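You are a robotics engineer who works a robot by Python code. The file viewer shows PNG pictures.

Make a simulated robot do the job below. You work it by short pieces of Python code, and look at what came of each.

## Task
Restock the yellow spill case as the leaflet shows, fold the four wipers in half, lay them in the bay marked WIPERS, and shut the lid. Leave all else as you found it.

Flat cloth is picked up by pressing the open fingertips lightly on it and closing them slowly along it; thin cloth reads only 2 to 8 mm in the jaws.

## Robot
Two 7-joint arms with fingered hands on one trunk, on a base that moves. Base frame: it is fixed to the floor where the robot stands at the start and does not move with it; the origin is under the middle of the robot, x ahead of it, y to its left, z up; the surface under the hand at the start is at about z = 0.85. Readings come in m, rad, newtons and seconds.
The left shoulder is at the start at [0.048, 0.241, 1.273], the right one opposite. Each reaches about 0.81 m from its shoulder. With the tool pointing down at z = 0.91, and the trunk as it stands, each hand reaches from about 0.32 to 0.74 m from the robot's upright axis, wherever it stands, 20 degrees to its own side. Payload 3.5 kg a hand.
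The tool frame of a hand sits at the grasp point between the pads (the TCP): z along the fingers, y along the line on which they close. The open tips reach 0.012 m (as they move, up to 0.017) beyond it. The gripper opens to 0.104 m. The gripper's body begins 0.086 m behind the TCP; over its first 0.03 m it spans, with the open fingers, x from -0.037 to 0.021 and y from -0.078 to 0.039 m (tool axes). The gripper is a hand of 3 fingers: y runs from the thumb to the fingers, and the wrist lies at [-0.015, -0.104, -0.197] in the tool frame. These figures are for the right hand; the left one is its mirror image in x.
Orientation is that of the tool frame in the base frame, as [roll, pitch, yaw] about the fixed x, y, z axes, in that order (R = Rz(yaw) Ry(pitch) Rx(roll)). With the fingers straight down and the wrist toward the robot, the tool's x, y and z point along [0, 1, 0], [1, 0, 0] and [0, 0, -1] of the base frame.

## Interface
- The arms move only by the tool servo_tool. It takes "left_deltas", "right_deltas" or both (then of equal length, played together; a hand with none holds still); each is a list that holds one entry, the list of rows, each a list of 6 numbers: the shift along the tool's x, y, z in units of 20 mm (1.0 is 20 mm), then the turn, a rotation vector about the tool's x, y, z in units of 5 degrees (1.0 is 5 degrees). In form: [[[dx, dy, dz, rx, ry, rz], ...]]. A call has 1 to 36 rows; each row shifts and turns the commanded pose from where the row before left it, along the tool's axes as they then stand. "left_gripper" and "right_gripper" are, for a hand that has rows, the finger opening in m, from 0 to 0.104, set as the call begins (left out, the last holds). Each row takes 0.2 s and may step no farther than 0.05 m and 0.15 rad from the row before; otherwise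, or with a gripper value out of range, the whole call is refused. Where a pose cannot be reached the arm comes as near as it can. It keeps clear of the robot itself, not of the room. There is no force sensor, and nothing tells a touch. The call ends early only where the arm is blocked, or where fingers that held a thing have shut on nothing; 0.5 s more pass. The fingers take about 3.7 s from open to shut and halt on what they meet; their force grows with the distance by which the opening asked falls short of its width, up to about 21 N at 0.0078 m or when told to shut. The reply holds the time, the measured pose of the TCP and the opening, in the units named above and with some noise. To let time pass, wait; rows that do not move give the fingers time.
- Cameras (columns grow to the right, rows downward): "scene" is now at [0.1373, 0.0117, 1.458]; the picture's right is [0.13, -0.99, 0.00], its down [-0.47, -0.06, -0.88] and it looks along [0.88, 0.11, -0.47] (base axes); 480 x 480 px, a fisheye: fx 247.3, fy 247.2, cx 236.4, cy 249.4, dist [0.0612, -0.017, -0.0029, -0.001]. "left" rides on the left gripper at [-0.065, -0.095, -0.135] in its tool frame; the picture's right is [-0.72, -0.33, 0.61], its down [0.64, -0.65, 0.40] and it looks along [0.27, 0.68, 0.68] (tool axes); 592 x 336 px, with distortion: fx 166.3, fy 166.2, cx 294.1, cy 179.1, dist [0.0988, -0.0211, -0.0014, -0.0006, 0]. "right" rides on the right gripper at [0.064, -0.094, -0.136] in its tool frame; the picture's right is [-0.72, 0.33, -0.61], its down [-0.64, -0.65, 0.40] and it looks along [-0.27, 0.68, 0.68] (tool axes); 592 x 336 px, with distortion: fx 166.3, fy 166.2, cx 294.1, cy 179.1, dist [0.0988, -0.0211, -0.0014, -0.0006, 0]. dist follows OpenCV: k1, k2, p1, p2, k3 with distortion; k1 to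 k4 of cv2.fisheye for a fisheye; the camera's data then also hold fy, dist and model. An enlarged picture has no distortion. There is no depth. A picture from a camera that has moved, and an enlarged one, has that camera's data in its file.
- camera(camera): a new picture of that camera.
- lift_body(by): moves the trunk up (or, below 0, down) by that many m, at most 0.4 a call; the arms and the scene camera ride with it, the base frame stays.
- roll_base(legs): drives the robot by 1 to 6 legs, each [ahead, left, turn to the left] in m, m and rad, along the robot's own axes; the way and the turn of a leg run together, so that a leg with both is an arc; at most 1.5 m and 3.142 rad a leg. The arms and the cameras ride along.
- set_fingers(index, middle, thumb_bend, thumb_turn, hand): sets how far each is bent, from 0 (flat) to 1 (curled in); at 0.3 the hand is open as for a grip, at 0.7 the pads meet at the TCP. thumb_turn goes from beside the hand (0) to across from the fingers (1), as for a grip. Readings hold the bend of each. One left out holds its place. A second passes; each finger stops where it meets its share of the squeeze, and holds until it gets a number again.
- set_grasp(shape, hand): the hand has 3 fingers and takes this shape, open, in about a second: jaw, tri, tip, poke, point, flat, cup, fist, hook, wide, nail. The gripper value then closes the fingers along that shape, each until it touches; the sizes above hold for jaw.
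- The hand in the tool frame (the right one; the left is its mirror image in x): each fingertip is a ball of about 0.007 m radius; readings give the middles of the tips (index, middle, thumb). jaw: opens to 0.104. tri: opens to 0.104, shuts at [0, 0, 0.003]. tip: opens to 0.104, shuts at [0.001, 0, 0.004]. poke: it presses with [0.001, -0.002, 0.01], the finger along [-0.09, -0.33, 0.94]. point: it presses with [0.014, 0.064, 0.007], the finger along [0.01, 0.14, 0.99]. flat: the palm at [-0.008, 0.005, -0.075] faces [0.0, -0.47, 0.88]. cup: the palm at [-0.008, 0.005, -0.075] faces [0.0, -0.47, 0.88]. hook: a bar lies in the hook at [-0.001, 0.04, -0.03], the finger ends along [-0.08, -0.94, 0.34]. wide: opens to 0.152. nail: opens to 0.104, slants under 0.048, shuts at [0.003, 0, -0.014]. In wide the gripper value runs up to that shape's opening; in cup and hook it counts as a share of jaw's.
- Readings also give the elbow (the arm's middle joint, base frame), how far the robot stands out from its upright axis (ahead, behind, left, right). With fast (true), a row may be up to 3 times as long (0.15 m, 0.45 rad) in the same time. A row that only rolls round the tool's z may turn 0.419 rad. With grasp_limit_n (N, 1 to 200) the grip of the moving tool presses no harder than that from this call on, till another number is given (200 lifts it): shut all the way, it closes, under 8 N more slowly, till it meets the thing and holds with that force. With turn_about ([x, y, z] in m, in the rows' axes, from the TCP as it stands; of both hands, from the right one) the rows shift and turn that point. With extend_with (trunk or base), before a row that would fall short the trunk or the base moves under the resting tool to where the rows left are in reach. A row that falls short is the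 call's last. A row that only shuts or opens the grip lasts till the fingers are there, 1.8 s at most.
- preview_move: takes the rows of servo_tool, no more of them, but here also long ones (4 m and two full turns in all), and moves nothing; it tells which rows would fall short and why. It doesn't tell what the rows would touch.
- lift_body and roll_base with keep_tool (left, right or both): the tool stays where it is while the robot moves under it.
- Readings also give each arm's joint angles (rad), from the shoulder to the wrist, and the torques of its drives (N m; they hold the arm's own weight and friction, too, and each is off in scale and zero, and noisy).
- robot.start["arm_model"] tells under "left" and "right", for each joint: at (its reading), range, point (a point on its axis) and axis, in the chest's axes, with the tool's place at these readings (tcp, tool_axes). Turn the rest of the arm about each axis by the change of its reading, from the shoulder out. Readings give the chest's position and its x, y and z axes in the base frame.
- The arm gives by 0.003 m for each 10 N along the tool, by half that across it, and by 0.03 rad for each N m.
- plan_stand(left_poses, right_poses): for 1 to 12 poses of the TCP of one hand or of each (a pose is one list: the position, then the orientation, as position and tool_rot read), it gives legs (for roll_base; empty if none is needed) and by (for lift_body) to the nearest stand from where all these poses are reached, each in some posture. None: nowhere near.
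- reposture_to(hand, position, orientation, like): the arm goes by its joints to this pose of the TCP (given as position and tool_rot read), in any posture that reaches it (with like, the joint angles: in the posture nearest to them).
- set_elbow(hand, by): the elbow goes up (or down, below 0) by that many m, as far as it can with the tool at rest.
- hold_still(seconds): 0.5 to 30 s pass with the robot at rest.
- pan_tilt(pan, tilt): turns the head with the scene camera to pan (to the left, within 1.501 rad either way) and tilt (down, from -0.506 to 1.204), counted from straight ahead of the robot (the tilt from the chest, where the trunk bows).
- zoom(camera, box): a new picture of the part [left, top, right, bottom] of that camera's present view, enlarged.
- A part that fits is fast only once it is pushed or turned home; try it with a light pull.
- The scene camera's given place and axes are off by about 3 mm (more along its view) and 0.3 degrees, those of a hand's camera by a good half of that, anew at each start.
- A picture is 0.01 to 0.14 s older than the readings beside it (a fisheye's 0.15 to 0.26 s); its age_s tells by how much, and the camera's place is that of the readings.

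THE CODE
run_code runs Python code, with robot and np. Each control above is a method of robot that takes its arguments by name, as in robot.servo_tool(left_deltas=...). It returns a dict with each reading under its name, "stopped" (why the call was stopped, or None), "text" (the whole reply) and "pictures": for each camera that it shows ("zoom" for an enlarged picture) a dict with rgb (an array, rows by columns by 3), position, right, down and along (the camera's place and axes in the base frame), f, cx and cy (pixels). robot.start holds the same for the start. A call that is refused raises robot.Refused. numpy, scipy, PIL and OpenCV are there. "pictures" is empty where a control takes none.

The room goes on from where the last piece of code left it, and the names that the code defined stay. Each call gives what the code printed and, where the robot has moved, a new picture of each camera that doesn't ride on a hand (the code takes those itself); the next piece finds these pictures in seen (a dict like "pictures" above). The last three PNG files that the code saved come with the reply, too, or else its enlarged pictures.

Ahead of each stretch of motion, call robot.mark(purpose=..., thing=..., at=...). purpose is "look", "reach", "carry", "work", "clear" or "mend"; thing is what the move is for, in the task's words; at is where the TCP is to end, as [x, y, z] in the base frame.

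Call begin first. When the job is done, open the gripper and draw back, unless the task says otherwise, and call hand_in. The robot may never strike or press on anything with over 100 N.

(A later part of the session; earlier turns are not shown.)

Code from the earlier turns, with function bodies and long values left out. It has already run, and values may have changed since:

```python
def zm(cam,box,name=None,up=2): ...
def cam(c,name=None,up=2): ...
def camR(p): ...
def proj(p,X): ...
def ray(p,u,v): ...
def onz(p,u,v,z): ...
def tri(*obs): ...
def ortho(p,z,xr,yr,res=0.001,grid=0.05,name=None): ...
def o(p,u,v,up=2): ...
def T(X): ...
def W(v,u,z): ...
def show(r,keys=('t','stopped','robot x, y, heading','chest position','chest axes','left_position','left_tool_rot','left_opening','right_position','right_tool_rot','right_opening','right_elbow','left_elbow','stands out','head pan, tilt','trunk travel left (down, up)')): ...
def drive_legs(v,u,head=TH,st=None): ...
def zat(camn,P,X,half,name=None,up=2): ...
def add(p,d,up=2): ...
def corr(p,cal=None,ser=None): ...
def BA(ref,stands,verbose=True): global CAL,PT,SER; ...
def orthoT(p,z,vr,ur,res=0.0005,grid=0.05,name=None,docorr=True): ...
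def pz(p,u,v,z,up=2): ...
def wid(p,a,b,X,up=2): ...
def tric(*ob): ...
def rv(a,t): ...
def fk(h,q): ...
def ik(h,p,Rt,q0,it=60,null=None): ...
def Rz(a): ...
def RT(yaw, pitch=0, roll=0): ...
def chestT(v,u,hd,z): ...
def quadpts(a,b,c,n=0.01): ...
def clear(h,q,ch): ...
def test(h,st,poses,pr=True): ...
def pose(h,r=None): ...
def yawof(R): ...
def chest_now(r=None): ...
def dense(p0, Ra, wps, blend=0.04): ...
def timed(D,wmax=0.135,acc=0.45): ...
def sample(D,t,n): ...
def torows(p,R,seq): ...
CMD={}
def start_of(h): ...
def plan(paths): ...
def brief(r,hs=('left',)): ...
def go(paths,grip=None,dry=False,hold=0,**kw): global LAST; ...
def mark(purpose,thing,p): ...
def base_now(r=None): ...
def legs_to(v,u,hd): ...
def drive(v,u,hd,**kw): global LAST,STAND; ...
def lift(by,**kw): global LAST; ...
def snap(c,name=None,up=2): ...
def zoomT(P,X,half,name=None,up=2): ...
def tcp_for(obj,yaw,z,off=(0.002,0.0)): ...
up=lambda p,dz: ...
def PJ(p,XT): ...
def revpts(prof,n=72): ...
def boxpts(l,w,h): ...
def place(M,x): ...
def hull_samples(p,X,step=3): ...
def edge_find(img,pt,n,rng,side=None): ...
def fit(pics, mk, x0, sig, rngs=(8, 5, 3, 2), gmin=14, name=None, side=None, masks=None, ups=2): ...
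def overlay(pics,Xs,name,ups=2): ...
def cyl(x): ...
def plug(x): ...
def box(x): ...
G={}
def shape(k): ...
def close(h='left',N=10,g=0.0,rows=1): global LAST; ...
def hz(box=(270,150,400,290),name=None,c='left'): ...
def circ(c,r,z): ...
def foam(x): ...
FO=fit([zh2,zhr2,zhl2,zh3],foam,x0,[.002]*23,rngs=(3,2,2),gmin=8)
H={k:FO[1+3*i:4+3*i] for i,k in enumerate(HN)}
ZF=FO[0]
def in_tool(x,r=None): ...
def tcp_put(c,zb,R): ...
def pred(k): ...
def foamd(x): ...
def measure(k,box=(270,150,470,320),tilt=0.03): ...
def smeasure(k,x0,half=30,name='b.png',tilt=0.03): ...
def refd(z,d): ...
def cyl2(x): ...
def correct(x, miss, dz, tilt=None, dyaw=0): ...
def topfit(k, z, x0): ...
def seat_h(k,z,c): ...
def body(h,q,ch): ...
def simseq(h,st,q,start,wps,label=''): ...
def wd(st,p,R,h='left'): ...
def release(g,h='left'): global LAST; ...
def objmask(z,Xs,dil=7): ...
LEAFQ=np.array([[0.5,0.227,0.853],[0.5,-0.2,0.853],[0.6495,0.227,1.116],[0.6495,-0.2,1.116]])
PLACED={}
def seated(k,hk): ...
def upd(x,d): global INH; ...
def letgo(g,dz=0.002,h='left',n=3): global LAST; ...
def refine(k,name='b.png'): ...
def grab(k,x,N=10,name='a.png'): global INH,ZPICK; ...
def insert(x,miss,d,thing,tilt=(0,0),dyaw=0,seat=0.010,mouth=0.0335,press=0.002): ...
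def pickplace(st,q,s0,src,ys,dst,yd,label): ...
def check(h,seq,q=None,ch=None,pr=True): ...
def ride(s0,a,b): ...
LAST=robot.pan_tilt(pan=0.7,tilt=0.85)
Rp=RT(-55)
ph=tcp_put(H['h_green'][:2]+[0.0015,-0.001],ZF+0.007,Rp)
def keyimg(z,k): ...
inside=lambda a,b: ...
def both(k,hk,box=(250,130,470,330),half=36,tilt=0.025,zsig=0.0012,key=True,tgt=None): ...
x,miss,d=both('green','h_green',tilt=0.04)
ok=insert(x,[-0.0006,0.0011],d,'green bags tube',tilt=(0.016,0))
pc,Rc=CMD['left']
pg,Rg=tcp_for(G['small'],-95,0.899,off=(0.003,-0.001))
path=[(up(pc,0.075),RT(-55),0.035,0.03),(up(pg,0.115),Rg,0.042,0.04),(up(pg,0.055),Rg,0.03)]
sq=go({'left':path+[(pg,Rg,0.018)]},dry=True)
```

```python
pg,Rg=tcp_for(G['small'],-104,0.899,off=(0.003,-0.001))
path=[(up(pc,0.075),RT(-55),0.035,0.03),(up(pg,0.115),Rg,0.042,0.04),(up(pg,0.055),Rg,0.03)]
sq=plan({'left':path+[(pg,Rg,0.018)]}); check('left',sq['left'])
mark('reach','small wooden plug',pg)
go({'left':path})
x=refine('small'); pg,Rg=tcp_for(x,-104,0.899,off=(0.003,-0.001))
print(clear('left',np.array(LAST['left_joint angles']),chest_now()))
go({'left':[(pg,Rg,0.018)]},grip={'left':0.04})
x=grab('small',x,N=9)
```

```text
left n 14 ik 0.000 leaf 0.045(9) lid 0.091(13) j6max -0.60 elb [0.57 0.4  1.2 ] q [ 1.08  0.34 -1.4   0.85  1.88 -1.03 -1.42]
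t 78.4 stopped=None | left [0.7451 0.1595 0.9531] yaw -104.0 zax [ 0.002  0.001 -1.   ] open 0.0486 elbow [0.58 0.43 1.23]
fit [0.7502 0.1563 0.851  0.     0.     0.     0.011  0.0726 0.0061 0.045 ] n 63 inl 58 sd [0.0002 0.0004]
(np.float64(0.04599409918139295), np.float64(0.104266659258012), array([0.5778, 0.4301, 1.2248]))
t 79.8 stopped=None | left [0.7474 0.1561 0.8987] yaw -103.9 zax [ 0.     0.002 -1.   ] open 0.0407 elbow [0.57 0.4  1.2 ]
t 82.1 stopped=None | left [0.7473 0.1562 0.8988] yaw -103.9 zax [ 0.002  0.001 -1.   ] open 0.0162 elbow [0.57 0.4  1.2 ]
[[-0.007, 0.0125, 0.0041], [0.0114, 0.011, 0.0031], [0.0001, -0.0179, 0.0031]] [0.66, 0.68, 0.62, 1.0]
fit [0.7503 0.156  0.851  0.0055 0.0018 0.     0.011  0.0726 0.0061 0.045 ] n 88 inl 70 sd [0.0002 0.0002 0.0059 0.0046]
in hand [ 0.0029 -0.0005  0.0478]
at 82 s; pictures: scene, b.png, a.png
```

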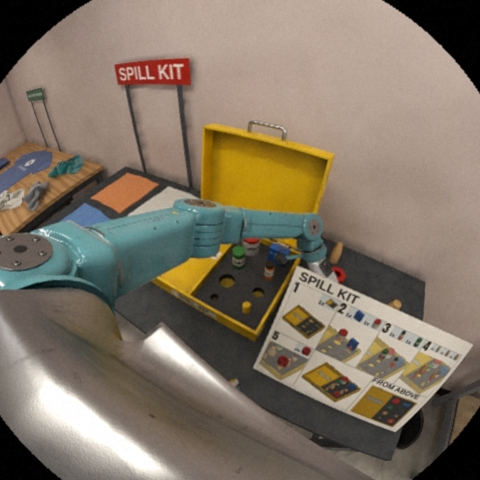

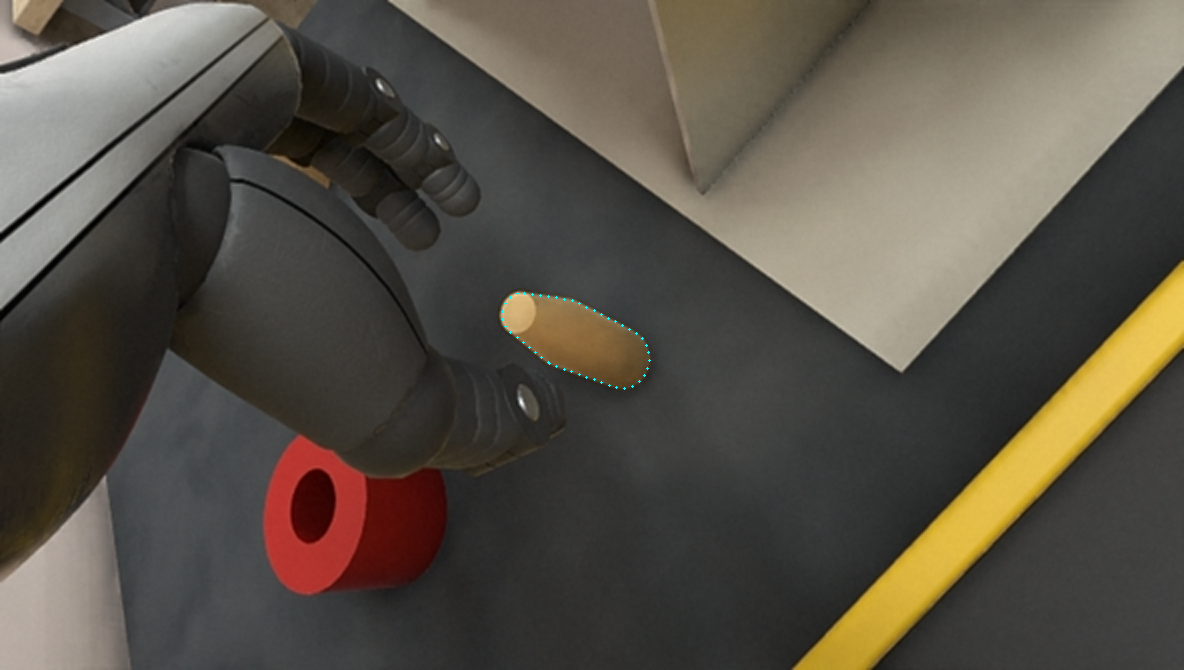

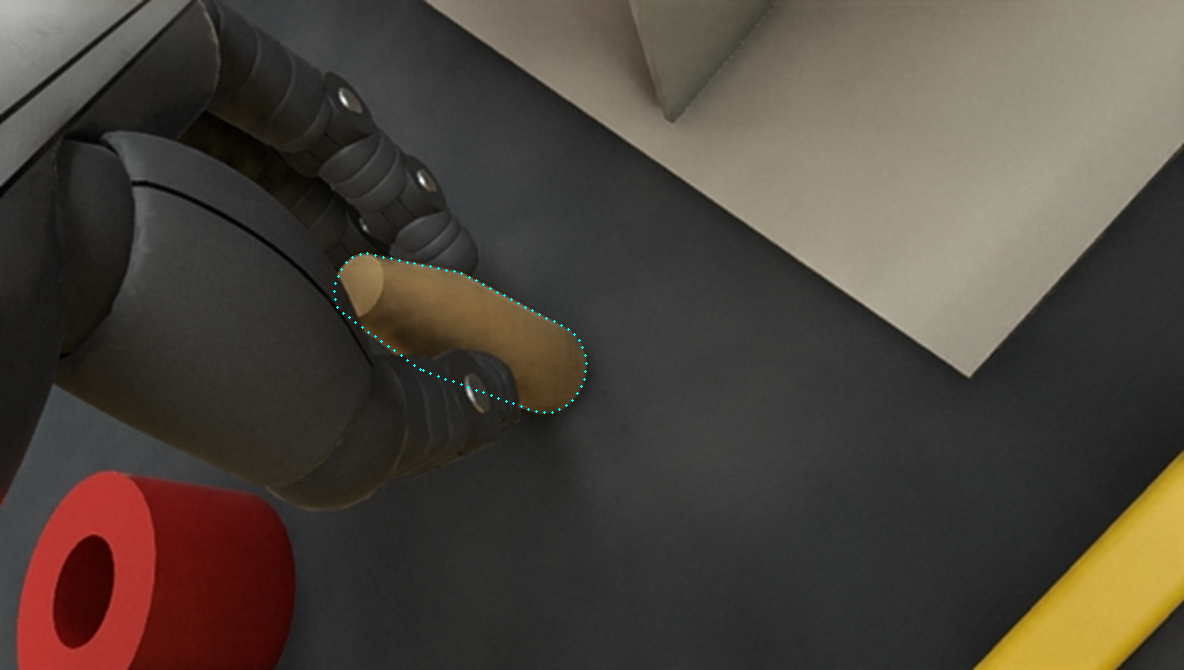

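```python
Rp=RT(-30); ph=tcp_put(H['h_small'][:2]+[0.001,-0.001],ZF+0.007,Rp)
path=[(up(pg,0.125),Rg,0.032,0.03),(np.array([0.69,0.34,1.02]),RT(-60),0.042,0.06),(up(ph,0.06),Rp,0.04,0.03),(ph,Rp,0.018)]
sq=plan({'left':path}); check('left',sq['left'])
mark('carry','small wooden plug',tcp_put(H['h_small'],0.861,Rp))
go({'left':path}); print(LAST['left_joint angles'],'err',pose('left')[0]-CMD['left'][0])
x,miss,d=both('small','h_small',tilt=0.04,half=42)
```

```text
left n 17 ik 0.000 leaf 0.037(6) lid 0.093(0) j6max -0.50 elb [0.39 0.66 1.3 ] q [ 0.87  1.47 -1.63  2.17  0.33 -0.5   1.03]
t 85.9 stopped=None | left [0.6112 0.413  0.9379] yaw -30.1 zax [-0.002 -0.001 -1.   ] open 0.0140 elbow [0.39 0.66 1.3 ]
[0.84, 1.473, -1.592, 2.164, 0.339, -0.496, 1.016] err [ 0.     -0.0003 -0.0007]
fit [ 0.0017 -0.0011  0.0002  0.0004] n 45 inl 35 sd [0.0008 0.0005 0.0006 0.0029]
fit [-0.0003 -0.0015  0.     -0.0007] n 144 inl 129 sd [0.0004 0.0002 0.0006 0.0017]
fit [ 0.6109  0.4178  0.8901  0.0153 -0.0037  1.288   0.011   0.0726  0.0061  0.045 ] n 58 inl 46 sd [0.0007 0.0003 0.0011 0.0078 0.0149]
fit [ 0.6105  0.4178  0.8909  0.0136 -0.0084  1.288   0.011   0.0726  0.0061  0.045 ] n 123 inl 82 sd [0.0004 0.0003 0.0006 0.0073 0.0096]
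pred miss [-0.0008 -0.0002] hand only: miss [-0.0003  0.0008] h 0.0063 [ 0.0153 -0.0037] | joint: miss [-0.0007  0.0008] h 0.0071 tilt [ 0.0136 -0.0084]
at 86 s; pictures: scene, a.png
```

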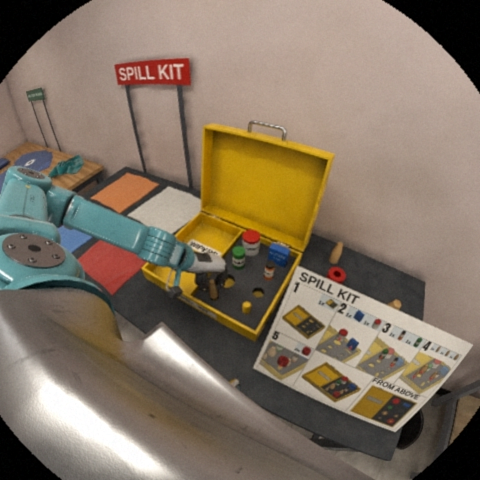

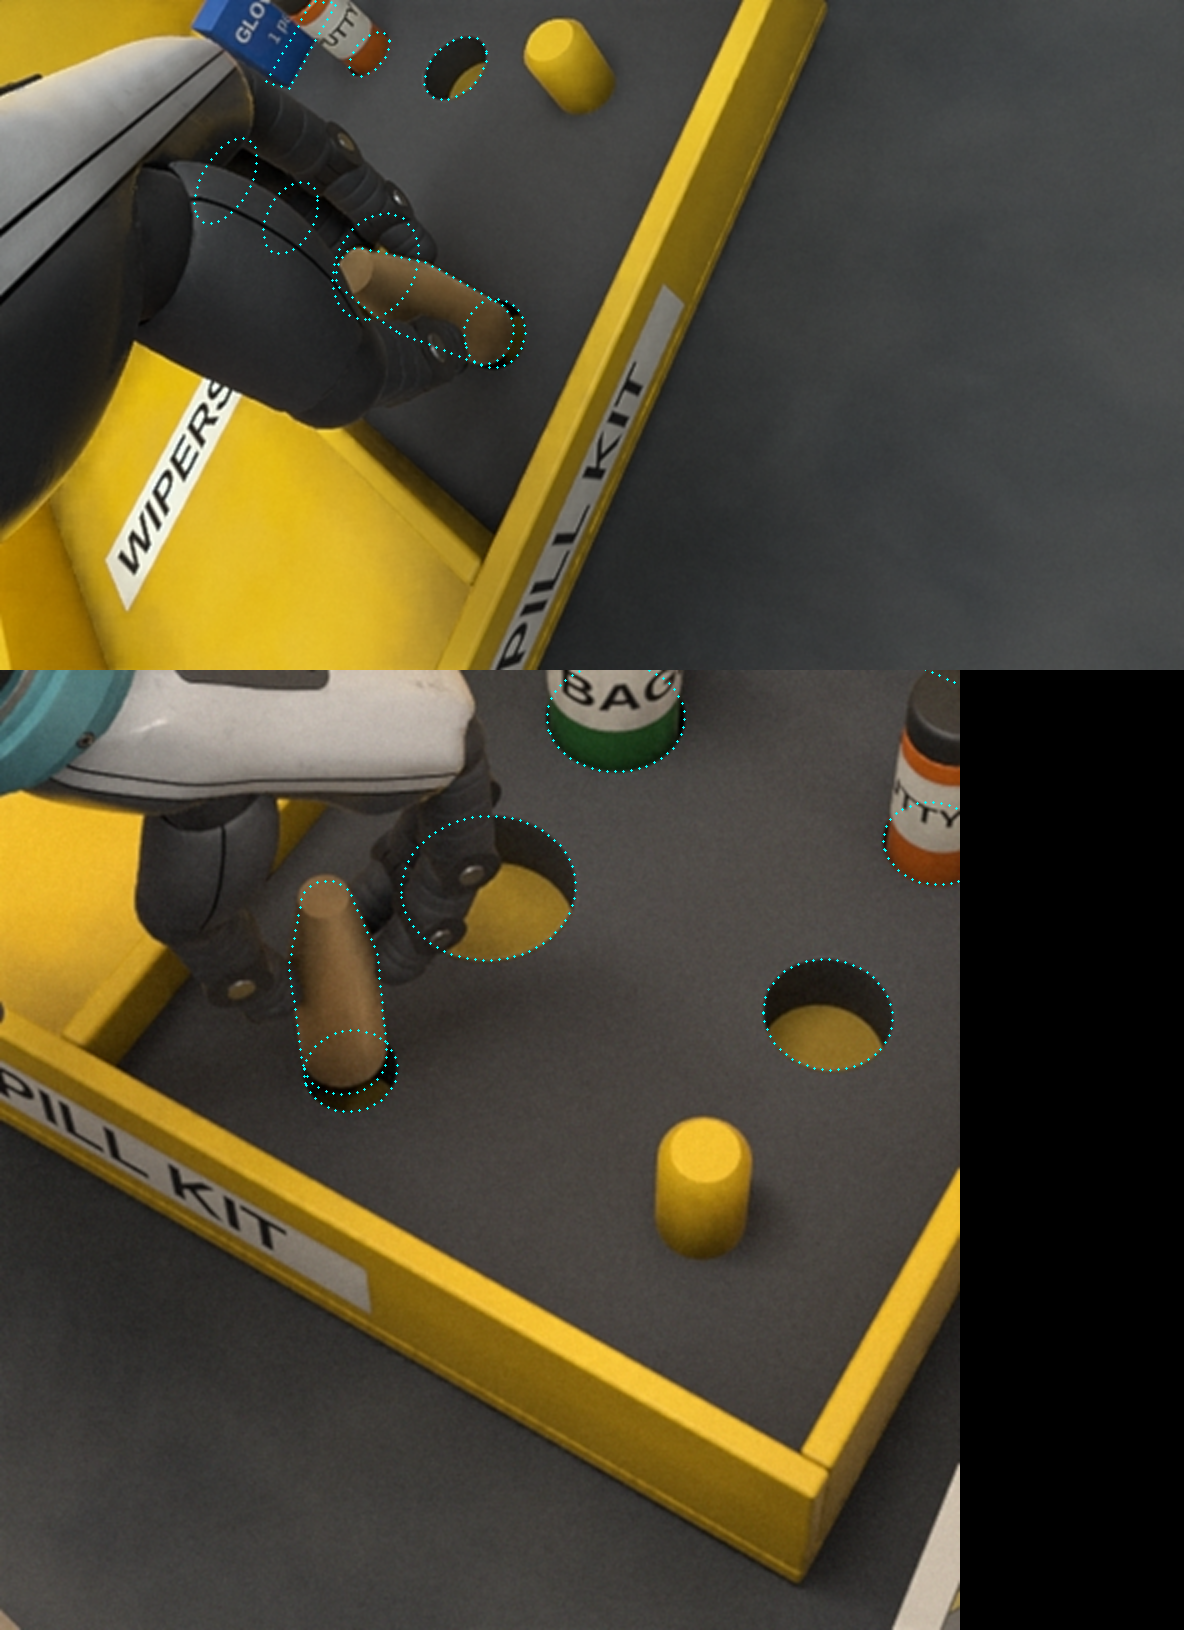

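```python
ok=insert(x,[-0.0002,0.0009],d,'small wooden plug',tilt=(0.013,-0.005))
assert ok
seated('small','h_small'); pc,Rc=CMD['left']
mark('clear','small wooden plug',up(pc,0.09))
letgo(0.032,0.002,n=3)
zs=zoomT(snap('scene'),(0.66,0.38,0.91),45,'b.png')
C=(*base_now()[0],base_now()[1],1.344); qn=np.array(LAST['left_joint angles'])
A2=(0.24,0.10,-42,1.344); C2=(0.235,0.13,-15,1.344)
bp=np.array([0.8176,-0.0686,0.897]); hb=np.array([0.6794,0.417,0.907]); mp=np.array([0.9575,0.154,0.897]); hm=np.array([0.6914,0.317,0.907]); tp=np.array([0.865,0.1275,0.887]); pgp=np.array([0.622,0.317,0.92])
q,s0=simseq('left',C,qn,CMD['left'],[(up(pc,0.11),RT(-30),0.035),(np.array([0.78,0.36,1.07]),RT(-28),0.04)],'up')
s0=ride(s0,C,A2)
q,s0=simseq('left',A2,q,s0,[(up(bp,0.12),RT(-60),0.04),(bp,RT(-60),0.02)],'big pick')
q,s0=simseq('left',A2,q,s0,[(up(bp,0.06),RT(-60),0.03),(np.array([0.80,0.06,1.06]),RT(-65),0.04)],'big up')
s0=ride(s0,A2,C2)
q,s0=simseq('left',C2,q,s0,[(up(hb,0.11),RT(-62),0.04),(hb,RT(-62),0.02)],'big put')
```

```text
t 86.9 stopped=None | left [0.6121 0.4134 0.9252] yaw -30.2 zax [-0.006 -0.013 -1.   ] open 0.0140 elbow [0.4  0.66 1.3 ]
mouth err [0.0004 0.0007 0.0006]
t 88.2 stopped=None | left [0.6125 0.413  0.9081] yaw -30.1 zax [-0.003 -0.012 -1.   ] open 0.0140 elbow [0.4  0.65 1.28]
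home err [0.0008 0.0003 0.002 ] seat 0.009299999999999975
t 89.3 stopped=None | left [0.6123 0.4129 0.9081] yaw -30.1 zax [-0.006 -0.013 -1.   ] open 0.0295 elbow [0.4  0.65 1.28]
up left n 9 ik 0.000 leaf 0.133(8) lid 0.082(8) j6max -0.47 elb [0.49 0.61 1.29] q [ 1.22  1.15 -1.32  1.84  1.12 -0.9   0.45]
   ride to [ 0.821 -0.011  1.07 ] -61
big pick left n 9 ik 0.000 leaf 0.033(4) lid 0.156(5) j6max -0.59 elb [0.7  0.27 1.21] q [ 0.98  0.8  -1.42  1.38  0.84 -0.59  0.54]
big up left n 8 ik 0.000 leaf 0.031(3) lid 0.155(2) j6max -0.62 elb [0.68 0.42 1.31] q [ 1.16  1.4  -1.35  2.    1.22 -0.76  0.3 ]
   ride to [0.752 0.349 1.06 ] -38
big put left n 10 ik 0.000 leaf 0.129(0) lid 0.120(0) j6max -0.36 elb [0.46 0.62 1.29] q [ 0.87  1.41 -1.57  1.71  2.08 -0.36 -1.09]
at 89 s; pictures: scene, b.png
```

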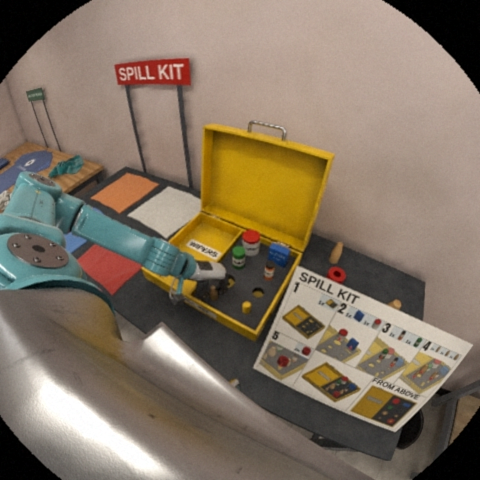

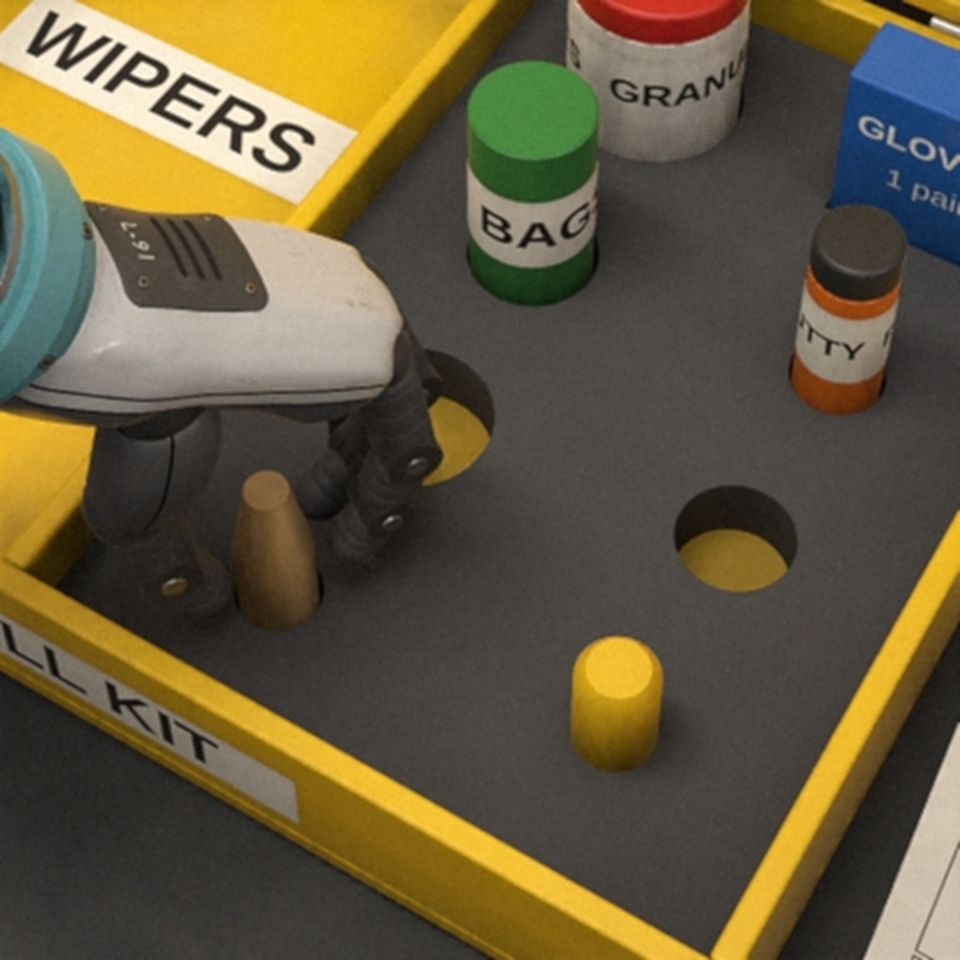

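```python
pg,Rg=tcp_for(G['big'],-70,0.897,off=(0.003,-0.001))
go({'left':[(up(pc,0.11),RT(-30),0.035,0.03),(np.array([0.78,0.36,1.07]),RT(-33),0.042)]})
mark('reach','big wooden plug',pg)
drive(0.24,0.10,-42)
path=[(up(pg,0.13),Rg,0.035,0.03),(up(pg,0.07),Rg,0.03)]
sq=plan({'left':path+[(pg,Rg,0.018)]}); check('left',sq['left'])
go({'left':path},grip={'left':0.066})
x=refine('big'); print(clear('left',np.array(LAST['left_joint angles']),chest_now()))
```

```text
t 91.6 stopped=None | left [0.7803 0.3599 1.07  ] yaw -32.8 zax [-0.002  0.004 -1.   ] open 0.0310 elbow [0.49 0.61 1.3 ]
base (array([0.24  , 0.1014]), np.float64(-42.65594056515173))
t 93.7 stopped=None | left [ 0.8204 -0.0167  1.07  ] yaw -65.9 zax [ 0.     0.004 -1.   ] open 0.0310 elbow [0.71 0.35 1.3 ] | right [ 0.4333 -0.3571  1.2551] yaw -42.4 zax [-0.    -0.003 -1.   ] open 0.1037 elbow [ 0.11 -0.4   1.34]
left n 9 ik 0.000 leaf 0.042(4) lid 0.150(5) j6max -0.50 elb [0.71 0.27 1.22] q [ 1.03  0.8  -1.49  1.32  1.13 -0.5   0.18]
t 95.3 stopped=None | left [ 0.815  -0.0716  0.9668] yaw -70.1 zax [ 0.002  0.003 -1.   ] open 0.0673 elbow [0.71 0.29 1.25]
fit [ 0.8203 -0.07    0.851   0.      0.      0.      0.0231  0.0871  0.0127  0.046 ] n 98 inl 66 sd [0.0002 0.0002]
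(np.float64(0.040311943779247975), np.float64(0.1514768934952042), array([0.7145, 0.287 , 1.2461]))
at 95 s; pictures: scene, b.png
```

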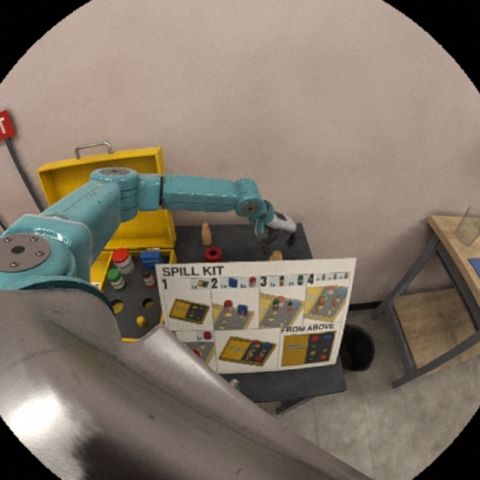

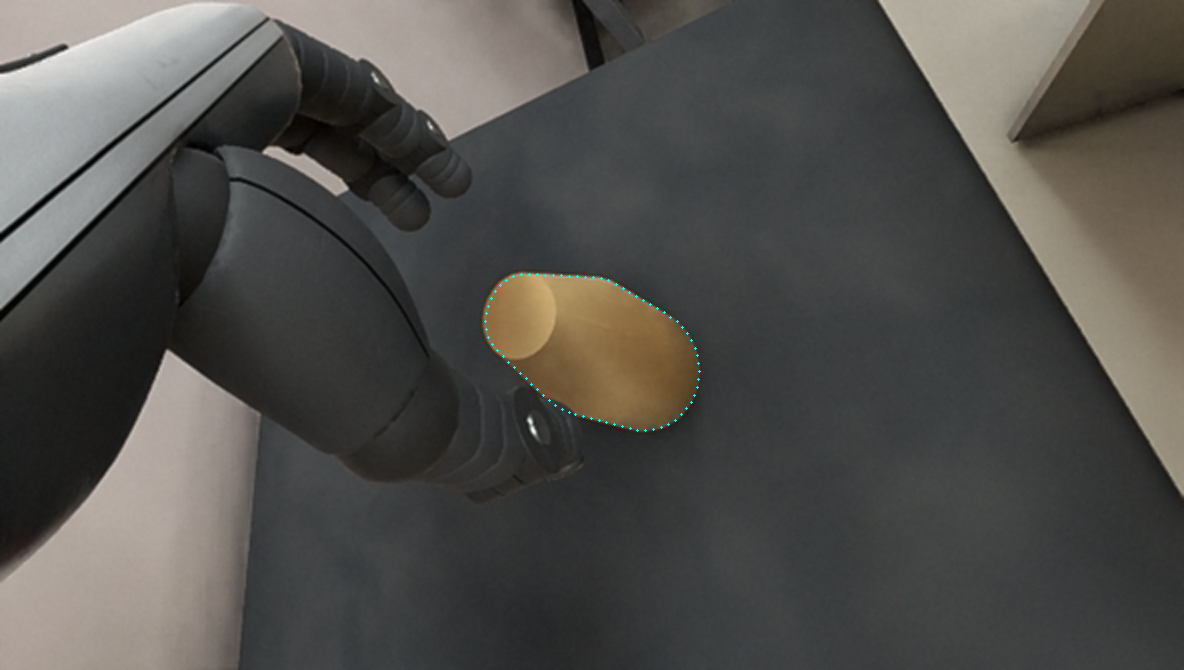

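```python
pg,Rg=tcp_for(x,-70,0.896,off=(0.003,-0.001))
go({'left':[(pg,Rg,0.02)]})
x=grab('big',x,N=12)
```

```text
t 96.7 stopped=None | left [ 0.8179 -0.0723  0.8953] yaw -70.1 zax [ 0.002  0.003 -1.   ] open 0.0673 elbow [0.7  0.26 1.22]
t 98.6 stopped=None | left [ 0.8178 -0.0724  0.8958] yaw -70.1 zax [ 0.002  0.003 -1.   ] open 0.0378 elbow [0.7  0.27 1.22]
[[-0.0061, 0.025, 0.0042], [0.0111, 0.0241, 0.0029], [0.0002, -0.0303, 0.0029]] [0.56, 0.57, 0.54, 1.0]
fit [ 0.8202 -0.0691  0.851   0.0131 -0.0038  0.      0.0231  0.0871  0.0127  0.046 ] n 102 inl 92 sd [0.0002 0.0002 0.0047 0.007 ]
in hand [ 0.0032 -0.0023  0.0448]
at 99 s; pictures: scene, a.png
```

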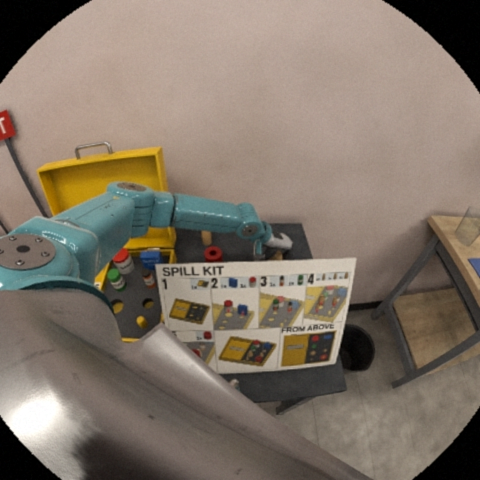

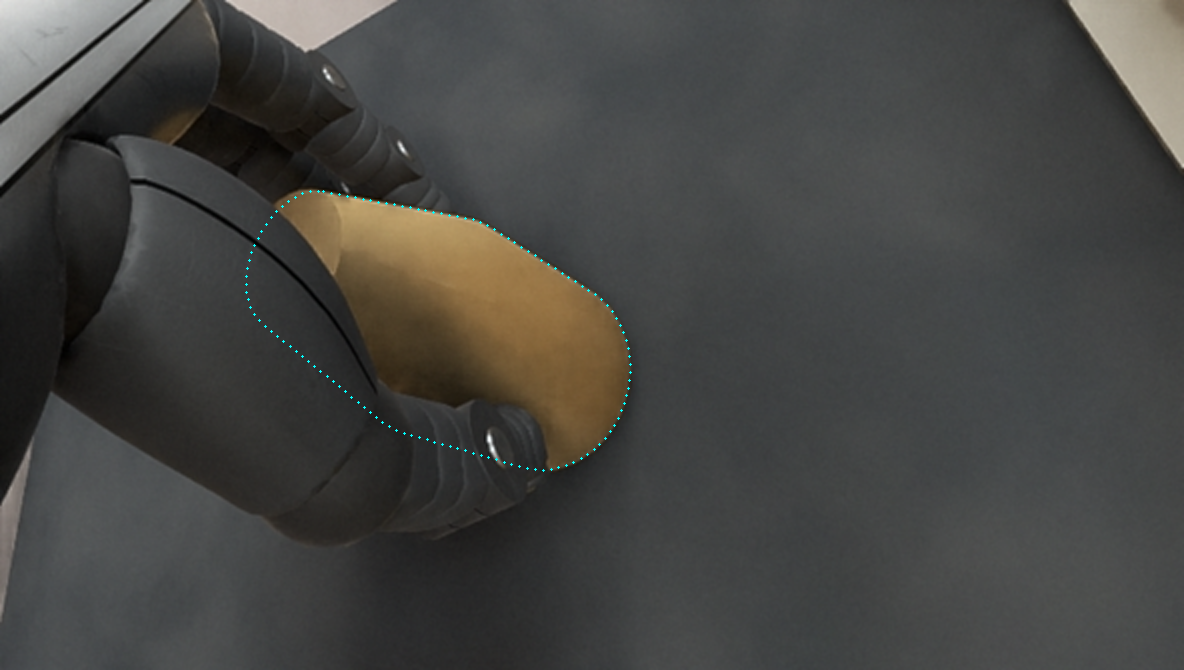

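```python
Rp=RT(-62); ph=tcp_put(H['h_big'][:2]+[0.0015,-0.0018],ZF+0.007,Rp)
mark('carry','big wooden plug',tcp_put(H['h_big'],0.861,Rp))
path=[(up(pg,0.07),Rg,0.03,0.04),(np.array([0.80,0.05,1.055]),RT(-82),0.042)]
check('left',plan({'left':path})['left'])
go({'left':path})
drive(0.235,0.13,-15)
path=[(up(ph,0.095),Rp,0.04,0.03),(ph,Rp,0.02)]
check('left',plan({'left':path})['left'])
go({'left':path}); print(LAST['left_joint angles'],'err',pose('left')[0]-CMD['left'][0])
x,miss,d=both('big','h_big',tilt=0.04,half=42)
```

```text
left n 8 ik 0.000 leaf 0.044(3) lid 0.142(7) j6max -0.53 elb [0.69 0.41 1.31] q [ 1.21  1.35 -1.41  1.86  1.58 -0.74 -0.26]
t 100.7 stopped=None | left [0.8003 0.0496 1.0549] yaw -82.2 zax [ 0.003  0.002 -1.   ] open 0.0374 elbow [0.69 0.41 1.31]
base (array([0.2347, 0.1299]), np.float64(-14.962288585437722))
t 102.8 stopped=None | left [0.7549 0.3453 1.0547] yaw -54.4 zax [-0.     0.004 -1.   ] open 0.0371 elbow [0.49 0.61 1.31] | right [ 0.6192 -0.1861  1.2548] yaw -14.8 zax [ 0.001 -0.002 -1.   ] open 0.1037 elbow [ 0.36 -0.38  1.34]
left n 9 ik 0.000 leaf 0.130(1) lid 0.127(0) j6max -0.41 elb [0.45 0.63 1.3 ] q [ 0.91  1.46 -1.54  1.79  1.96 -0.41 -0.93]
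t 105.0 stopped=None | left [0.6787 0.4117 0.9353] yaw -62.0 zax [-0.003 -0.    -1.   ] open 0.0371 elbow [0.45 0.63 1.3 ]
[0.867, 1.459, -1.496, 1.791, 1.95, -0.415, -0.929] err [-0.0005 -0.0001 -0.0003]
fit [ 0.0025 -0.0013  0.0003  0.0004] n 36 inl 35 sd [0.0006 0.0006 0.0006 0.003 ]
fit [-0.0002 -0.001   0.     -0.0005] n 90 inl 90 sd [0.0004 0.0003 0.0007 0.002 ]
fit [0.6773 0.4166 0.8908 0.0236 0.0116 0.142  0.0231 0.0871 0.0127 0.046 ] n 73 inl 70 sd [0.0005 0.0003 0.0011 0.0098 0.0173]
fit [ 0.6769  0.417   0.8926  0.0108 -0.0076  0.142   0.0231  0.0871  0.0127  0.046 ] n 172 inl 109 sd [0.0002 0.0002 0.0003 0.0041 0.0055]
pred miss [-0.0016 -0.0005] hand only: miss [-0.0021 -0.0005] h 0.007 [0.0236 0.0116] | joint: miss [-0.0025 -0.0002] h 0.0087 tilt [ 0.0108 -0.0076]
at 105 s; pictures: scene, a.png
```

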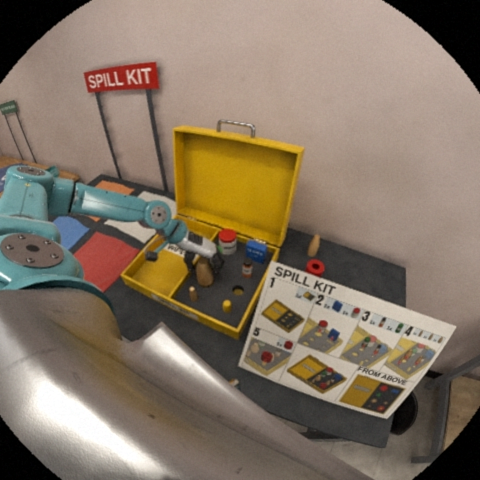

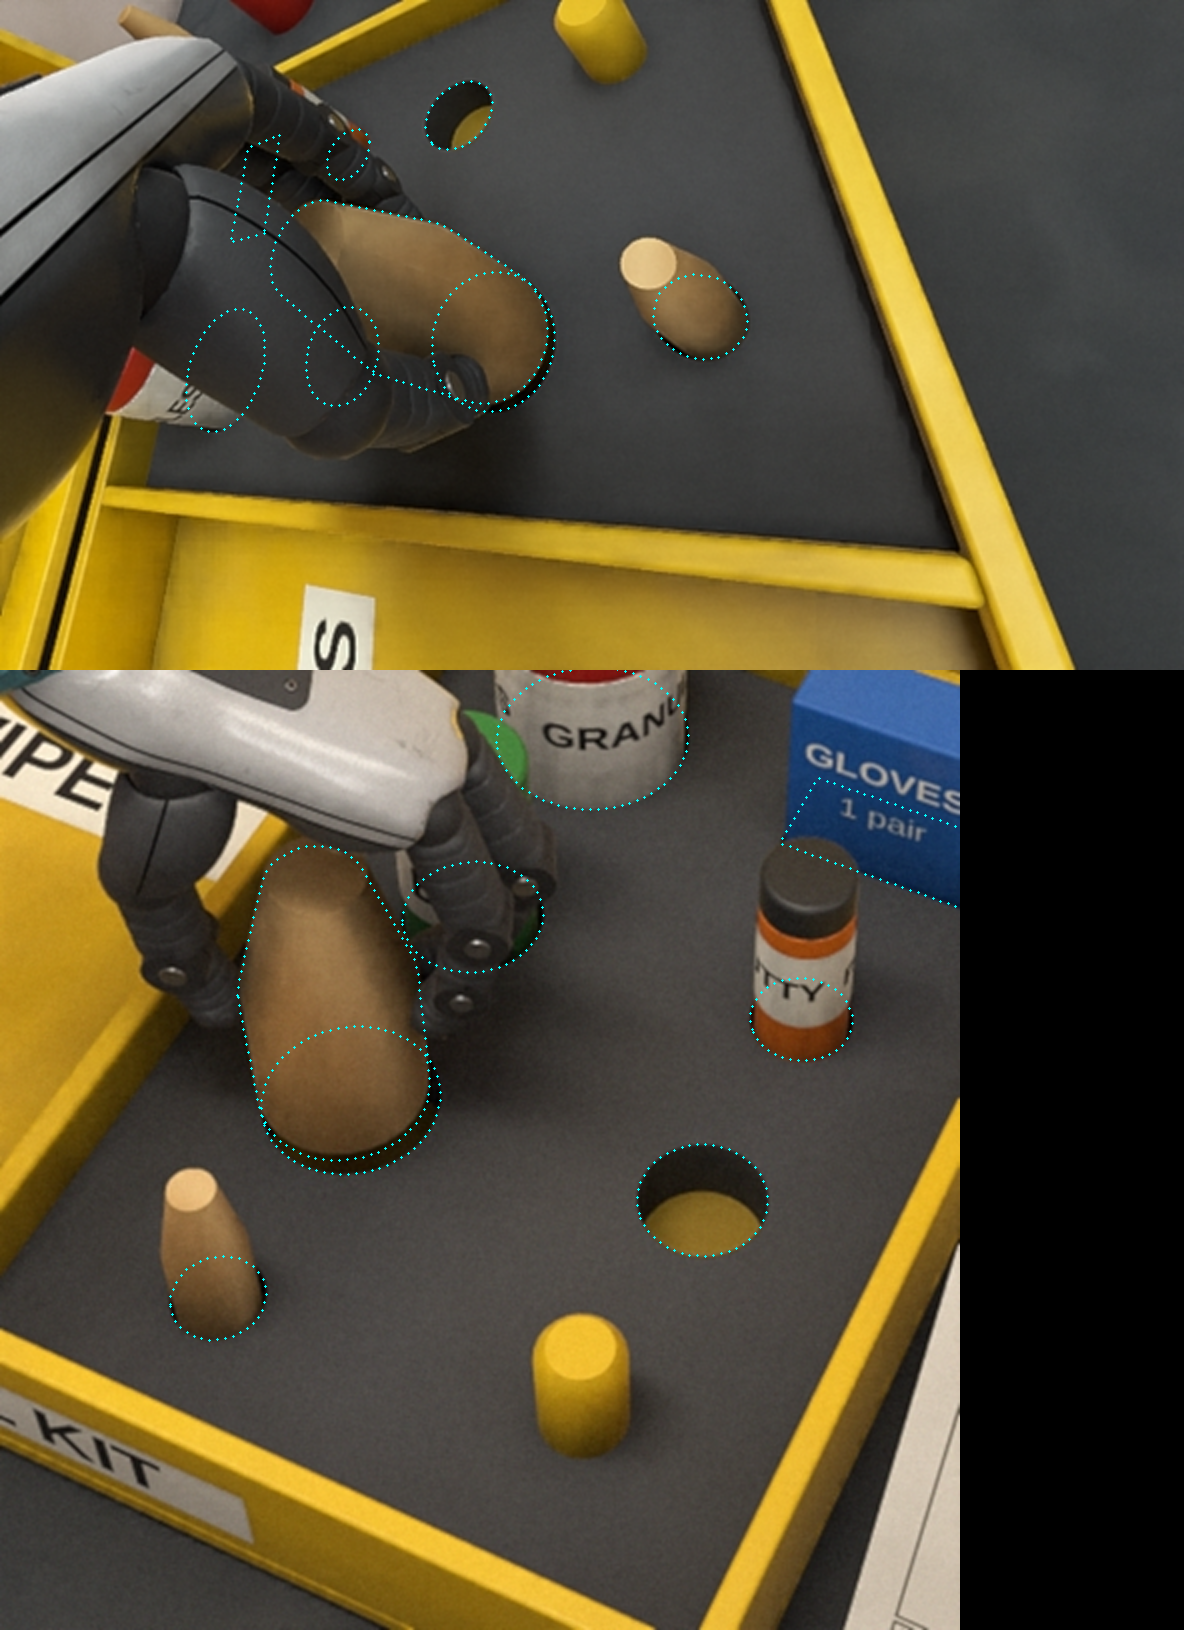

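```python
ok=insert(x,[-0.0019,-0.0002],d,'big wooden plug',tilt=(0.012,-0.003))
assert ok
seated('big','h_big'); pc,Rc=CMD['left']
mark('clear','big wooden plug',up(pc,0.10))
letgo(0.055,0.002,n=3)
zs=zoomT(snap('scene'),(0.70,0.38,0.91),45,'b.png')
C=(*base_now()[0],base_now()[1],1.344); qn=np.array(LAST['left_joint angles'])
for B,ym,yp in [((0.24,0.12,-27,1.344),-40,-30),((0.24,0.13,-25,1.344),-35,-20)]:
    print(B)
    q,s0=simseq('left',C,qn,CMD['left'],[(up(pc,0.10),RT(-62),0.035),(np.array([0.78,0.33,1.04]),RT(-25),0.04)],'up')
    s0=ride(s0,C,B)
    q,s0=simseq('left',B,q,s0,[(up(mp,0.12),RT(-5),0.04),(mp,RT(-5),0.02)],'med pick')
    q,s0=simseq('left',B,q,s0,[(up(mp,0.135),RT(-5),0.03),(np.array([0.80,0.2,1.04]),RT(-25),0.04),(up(hm,0.12),RT(ym),0.04),(hm,RT(ym),0.02)],'med put')
    q,s0=simseq('left',B,q,s0,[(up(hm,0.13),RT(ym),0.03),(up(tp,0.14),RT(-40),0.04),(tp,RT(-40),0.02)],'tape pick')
    q,s0=simseq('left',B,q,s0,[(up(tp,0.15),RT(-40),0.03),(np.array([0.74,0.28,1.04]),RT(yp),0.04),(up(pgp,0.11),RT(yp),0.04),(pgp,RT(yp),0.02)],'tape put')
```

```text
t 106.0 stopped=None | left [0.6811 0.4127 0.922 ] yaw -62.0 zax [-0.    -0.008 -1.   ] open 0.0371 elbow [0.46 0.62 1.29]
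mouth err [0.0004 0.0002 0.    ]
t 107.1 stopped=None | left [0.6813 0.4126 0.9055] yaw -61.9 zax [ 0.002 -0.009 -1.   ] open 0.0371 elbow [0.46 0.62 1.28]
home err [0.0005 0.0001 0.002 ] seat 0.009699999999999931
t 108.2 stopped=None | left [0.6814 0.4126 0.9053] yaw -62.0 zax [-0.    -0.008 -1.   ] open 0.0533 elbow [0.46 0.62 1.28]
(0.24, 0.12, -27, 1.344)
up left n 9 ik 0.000 leaf 0.086(8) lid 0.074(8) j6max -0.39 elb [0.51 0.59 1.29] q [ 1.1   1.26 -1.31  1.94  0.94 -0.86  0.68]
   ride to [0.815 0.202 1.04 ] -37
med pick left n 11 ik 0.000 leaf 0.062(0) lid 0.036(10) j6max -0.76 elb [0.65 0.34 1.2 ] q [ 1.05  0.57 -1.32  0.86  0.67 -0.76  1.01]
med put left n 19 ik 0.000 leaf 0.039(9) lid 0.037(0) j6max -0.42 elb [0.54 0.57 1.31] q [ 0.82  1.52 -1.71  2.07 -0.01 -0.42  1.4 ]
tape pick left n 18 ik 0.000 leaf 0.036(7) lid 0.068(17) j6max -0.42 elb [0.64 0.41 1.2 ] q [ 0.93  0.78 -1.35  1.29  0.84 -0.58  0.52]
tape put left n 19 ik 0.064 leaf 0.043(8) lid 0.070(0) j6max -0.62 elb [0.53 0.58 1.32] q [ 0.77  1.57 -1.84  2.33 -0.29 -0.76  1.74]
(0.24, 0.13, -25, 1.344)
up left n 9 ik 0.000 leaf 0.086(8) lid 0.074(8) j6max -0.39 elb [0.51 0.59 1.29] q [ 1.1   1.26 -1.31  1.94  0.94 -0.86  0.68]
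   ride to [0.812 0.232 1.04 ] -35
med pick left n 11 ik 0.000 leaf 0.059(10) lid 0.036(10) j6max -0.75 elb [0.64 0.33 1.2 ] q [ 1.07  0.46 -1.32  0.75  0.68 -0.75  0.96]
med put left n 19 ik 0.000 leaf 0.039(9) lid 0.037(0) j6max -0.54 elb [0.54 0.58 1.29] q [ 0.74  1.45 -1.58  2.09  0.07 -0.54  1.37]
tape pick left n 18 ik 0.000 leaf 0.035(7) lid 0.068(17) j6max -0.55 elb [0.63 0.4  1.2 ] q [ 0.97  0.7  -1.36  1.23  0.86 -0.59  0.49]
tape put left n 19 ik 0.090 leaf 0.041(8) lid 0.070(0) j6max -0.62 elb [0.53 0.59 1.29] q [ 0.62  1.46 -1.65  2.36 -0.18 -0.96  1.76]
at 108 s; pictures: scene, b.png
```

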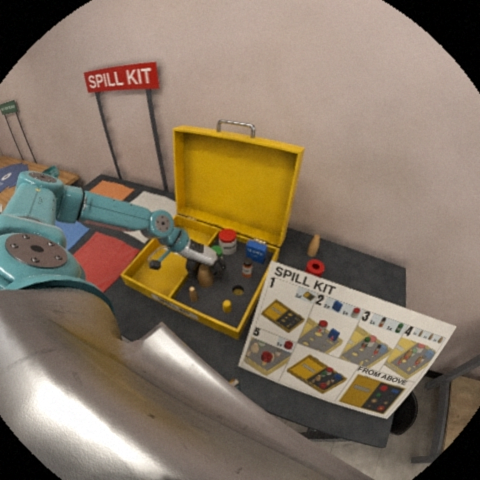

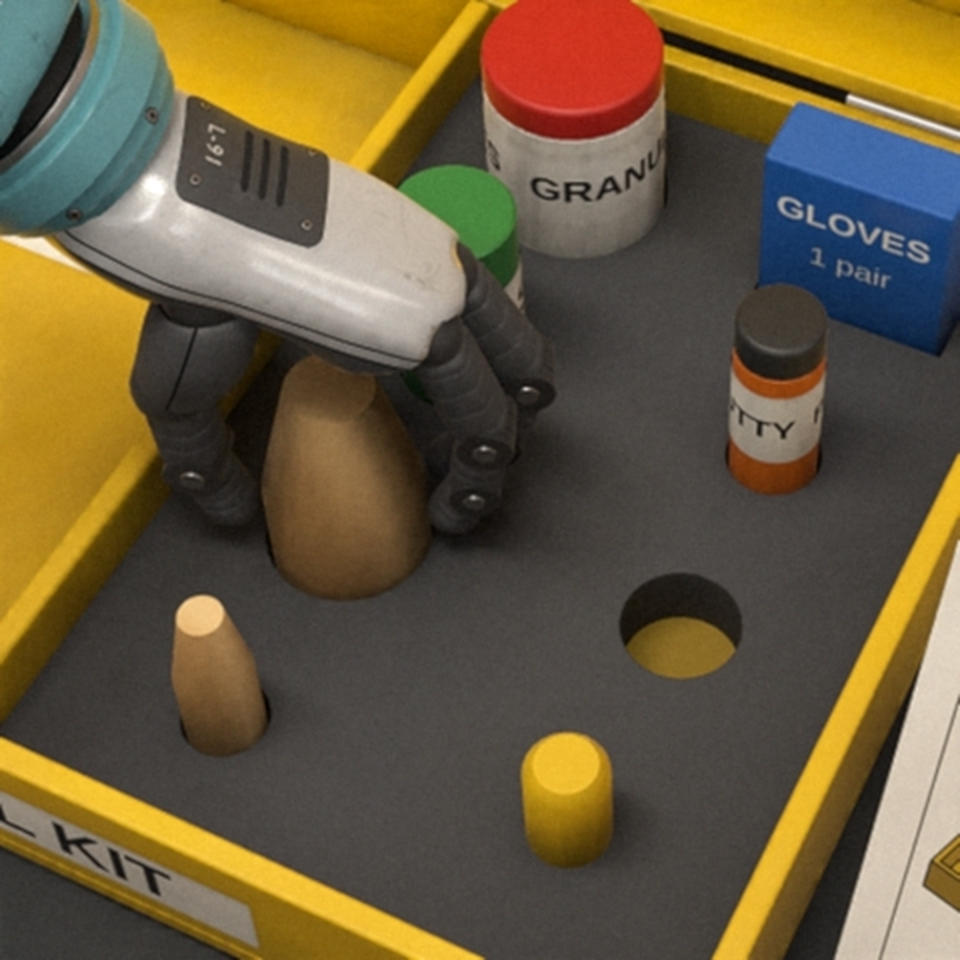

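```python
pg,Rg=tcp_for(G['med'],-5,0.896,off=(0.003,-0.001))
go({'left':[(up(pc,0.10),RT(-62),0.035,0.03),(np.array([0.79,0.29,1.035]),RT(-25),0.042)]})
mark('reach','middle wooden plug',pg)
drive(0.24,0.125,-26)
path=[(up(pg,0.12),Rg,0.04,0.04),(up(pg,0.065),Rg,0.03)]
check('left',plan({'left':path+[(pg,Rg,0.018)]})['left'])
go({'left':path})
x=refine('med'); print(clear('left',np.array(LAST['left_joint angles']),chest_now()))
pg,Rg=tcp_for(x,-5,0.896,off=(0.003,-0.001))
go({'left':[(pg,Rg,0.02)]},grip={'left':0.05})
x=grab('med',x,N=11)
```

```text
t 110.4 stopped=None | left [0.7903 0.2895 1.0357] yaw -25.1 zax [ 0.003  0.004 -1.   ] open 0.0551 elbow [0.54 0.57 1.28]
base (array([0.24  , 0.1253]), np.float64(-26.09280126119229))
t 111.7 stopped=None | left [0.8157 0.1749 1.0352] yaw -36.4 zax [ 0.003  0.004 -1.   ] open 0.0551 elbow [0.62 0.5  1.28] | right [ 0.5561 -0.259   1.2548] yaw -25.9 zax [ 0.001 -0.002 -1.   ] open 0.1037 elbow [ 0.26 -0.39  1.34]
left n 11 ik 0.000 leaf 0.058(0) lid 0.038(10) j6max -0.74 elb [0.65 0.33 1.2 ] q [ 1.07  0.5  -1.35  0.77  0.7  -0.74  0.99]
t 113.6 stopped=None | left [0.9581 0.15   0.9618] yaw -5.0 zax [ 0.004 -0.    -1.   ] open 0.0551 elbow [0.66 0.36 1.23]
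fit [0.9581 0.154  0.851  0.     0.     0.     0.0159 0.083  0.0087 0.0464] n 80 inl 68 sd [0.0003 0.0002]
(np.float64(0.09803548177363779), np.float64(0.045467532894840984), array([0.6571, 0.359 , 1.2301]))
t 115.0 stopped=None | left [0.9589 0.15   0.8963] yaw -5.1 zax [ 0.004 -0.    -1.   ] open 0.0497 elbow [0.65 0.32 1.2 ]
t 116.9 stopped=None | left [0.9585 0.1501 0.8961] yaw -5.0 zax [ 0.004  0.002 -1.   ] open 0.0245 elbow [0.65 0.33 1.2 ]
[[-0.006, 0.0192, 0.0034], [0.0109, 0.0181, 0.004], [-0.0002, -0.0219, 0.0035]] [0.61, 0.62, 0.6, 1.0]
fit [0.9579 0.154  0.851  0.0118 0.0095 0.     0.0159 0.083  0.0087 0.0464] n 96 inl 77 sd [0.0002 0.0002 0.0059 0.0075]
in hand [ 0.0038 -0.0012  0.0451]
at 117 s; pictures: scene, b.png, a.png
```

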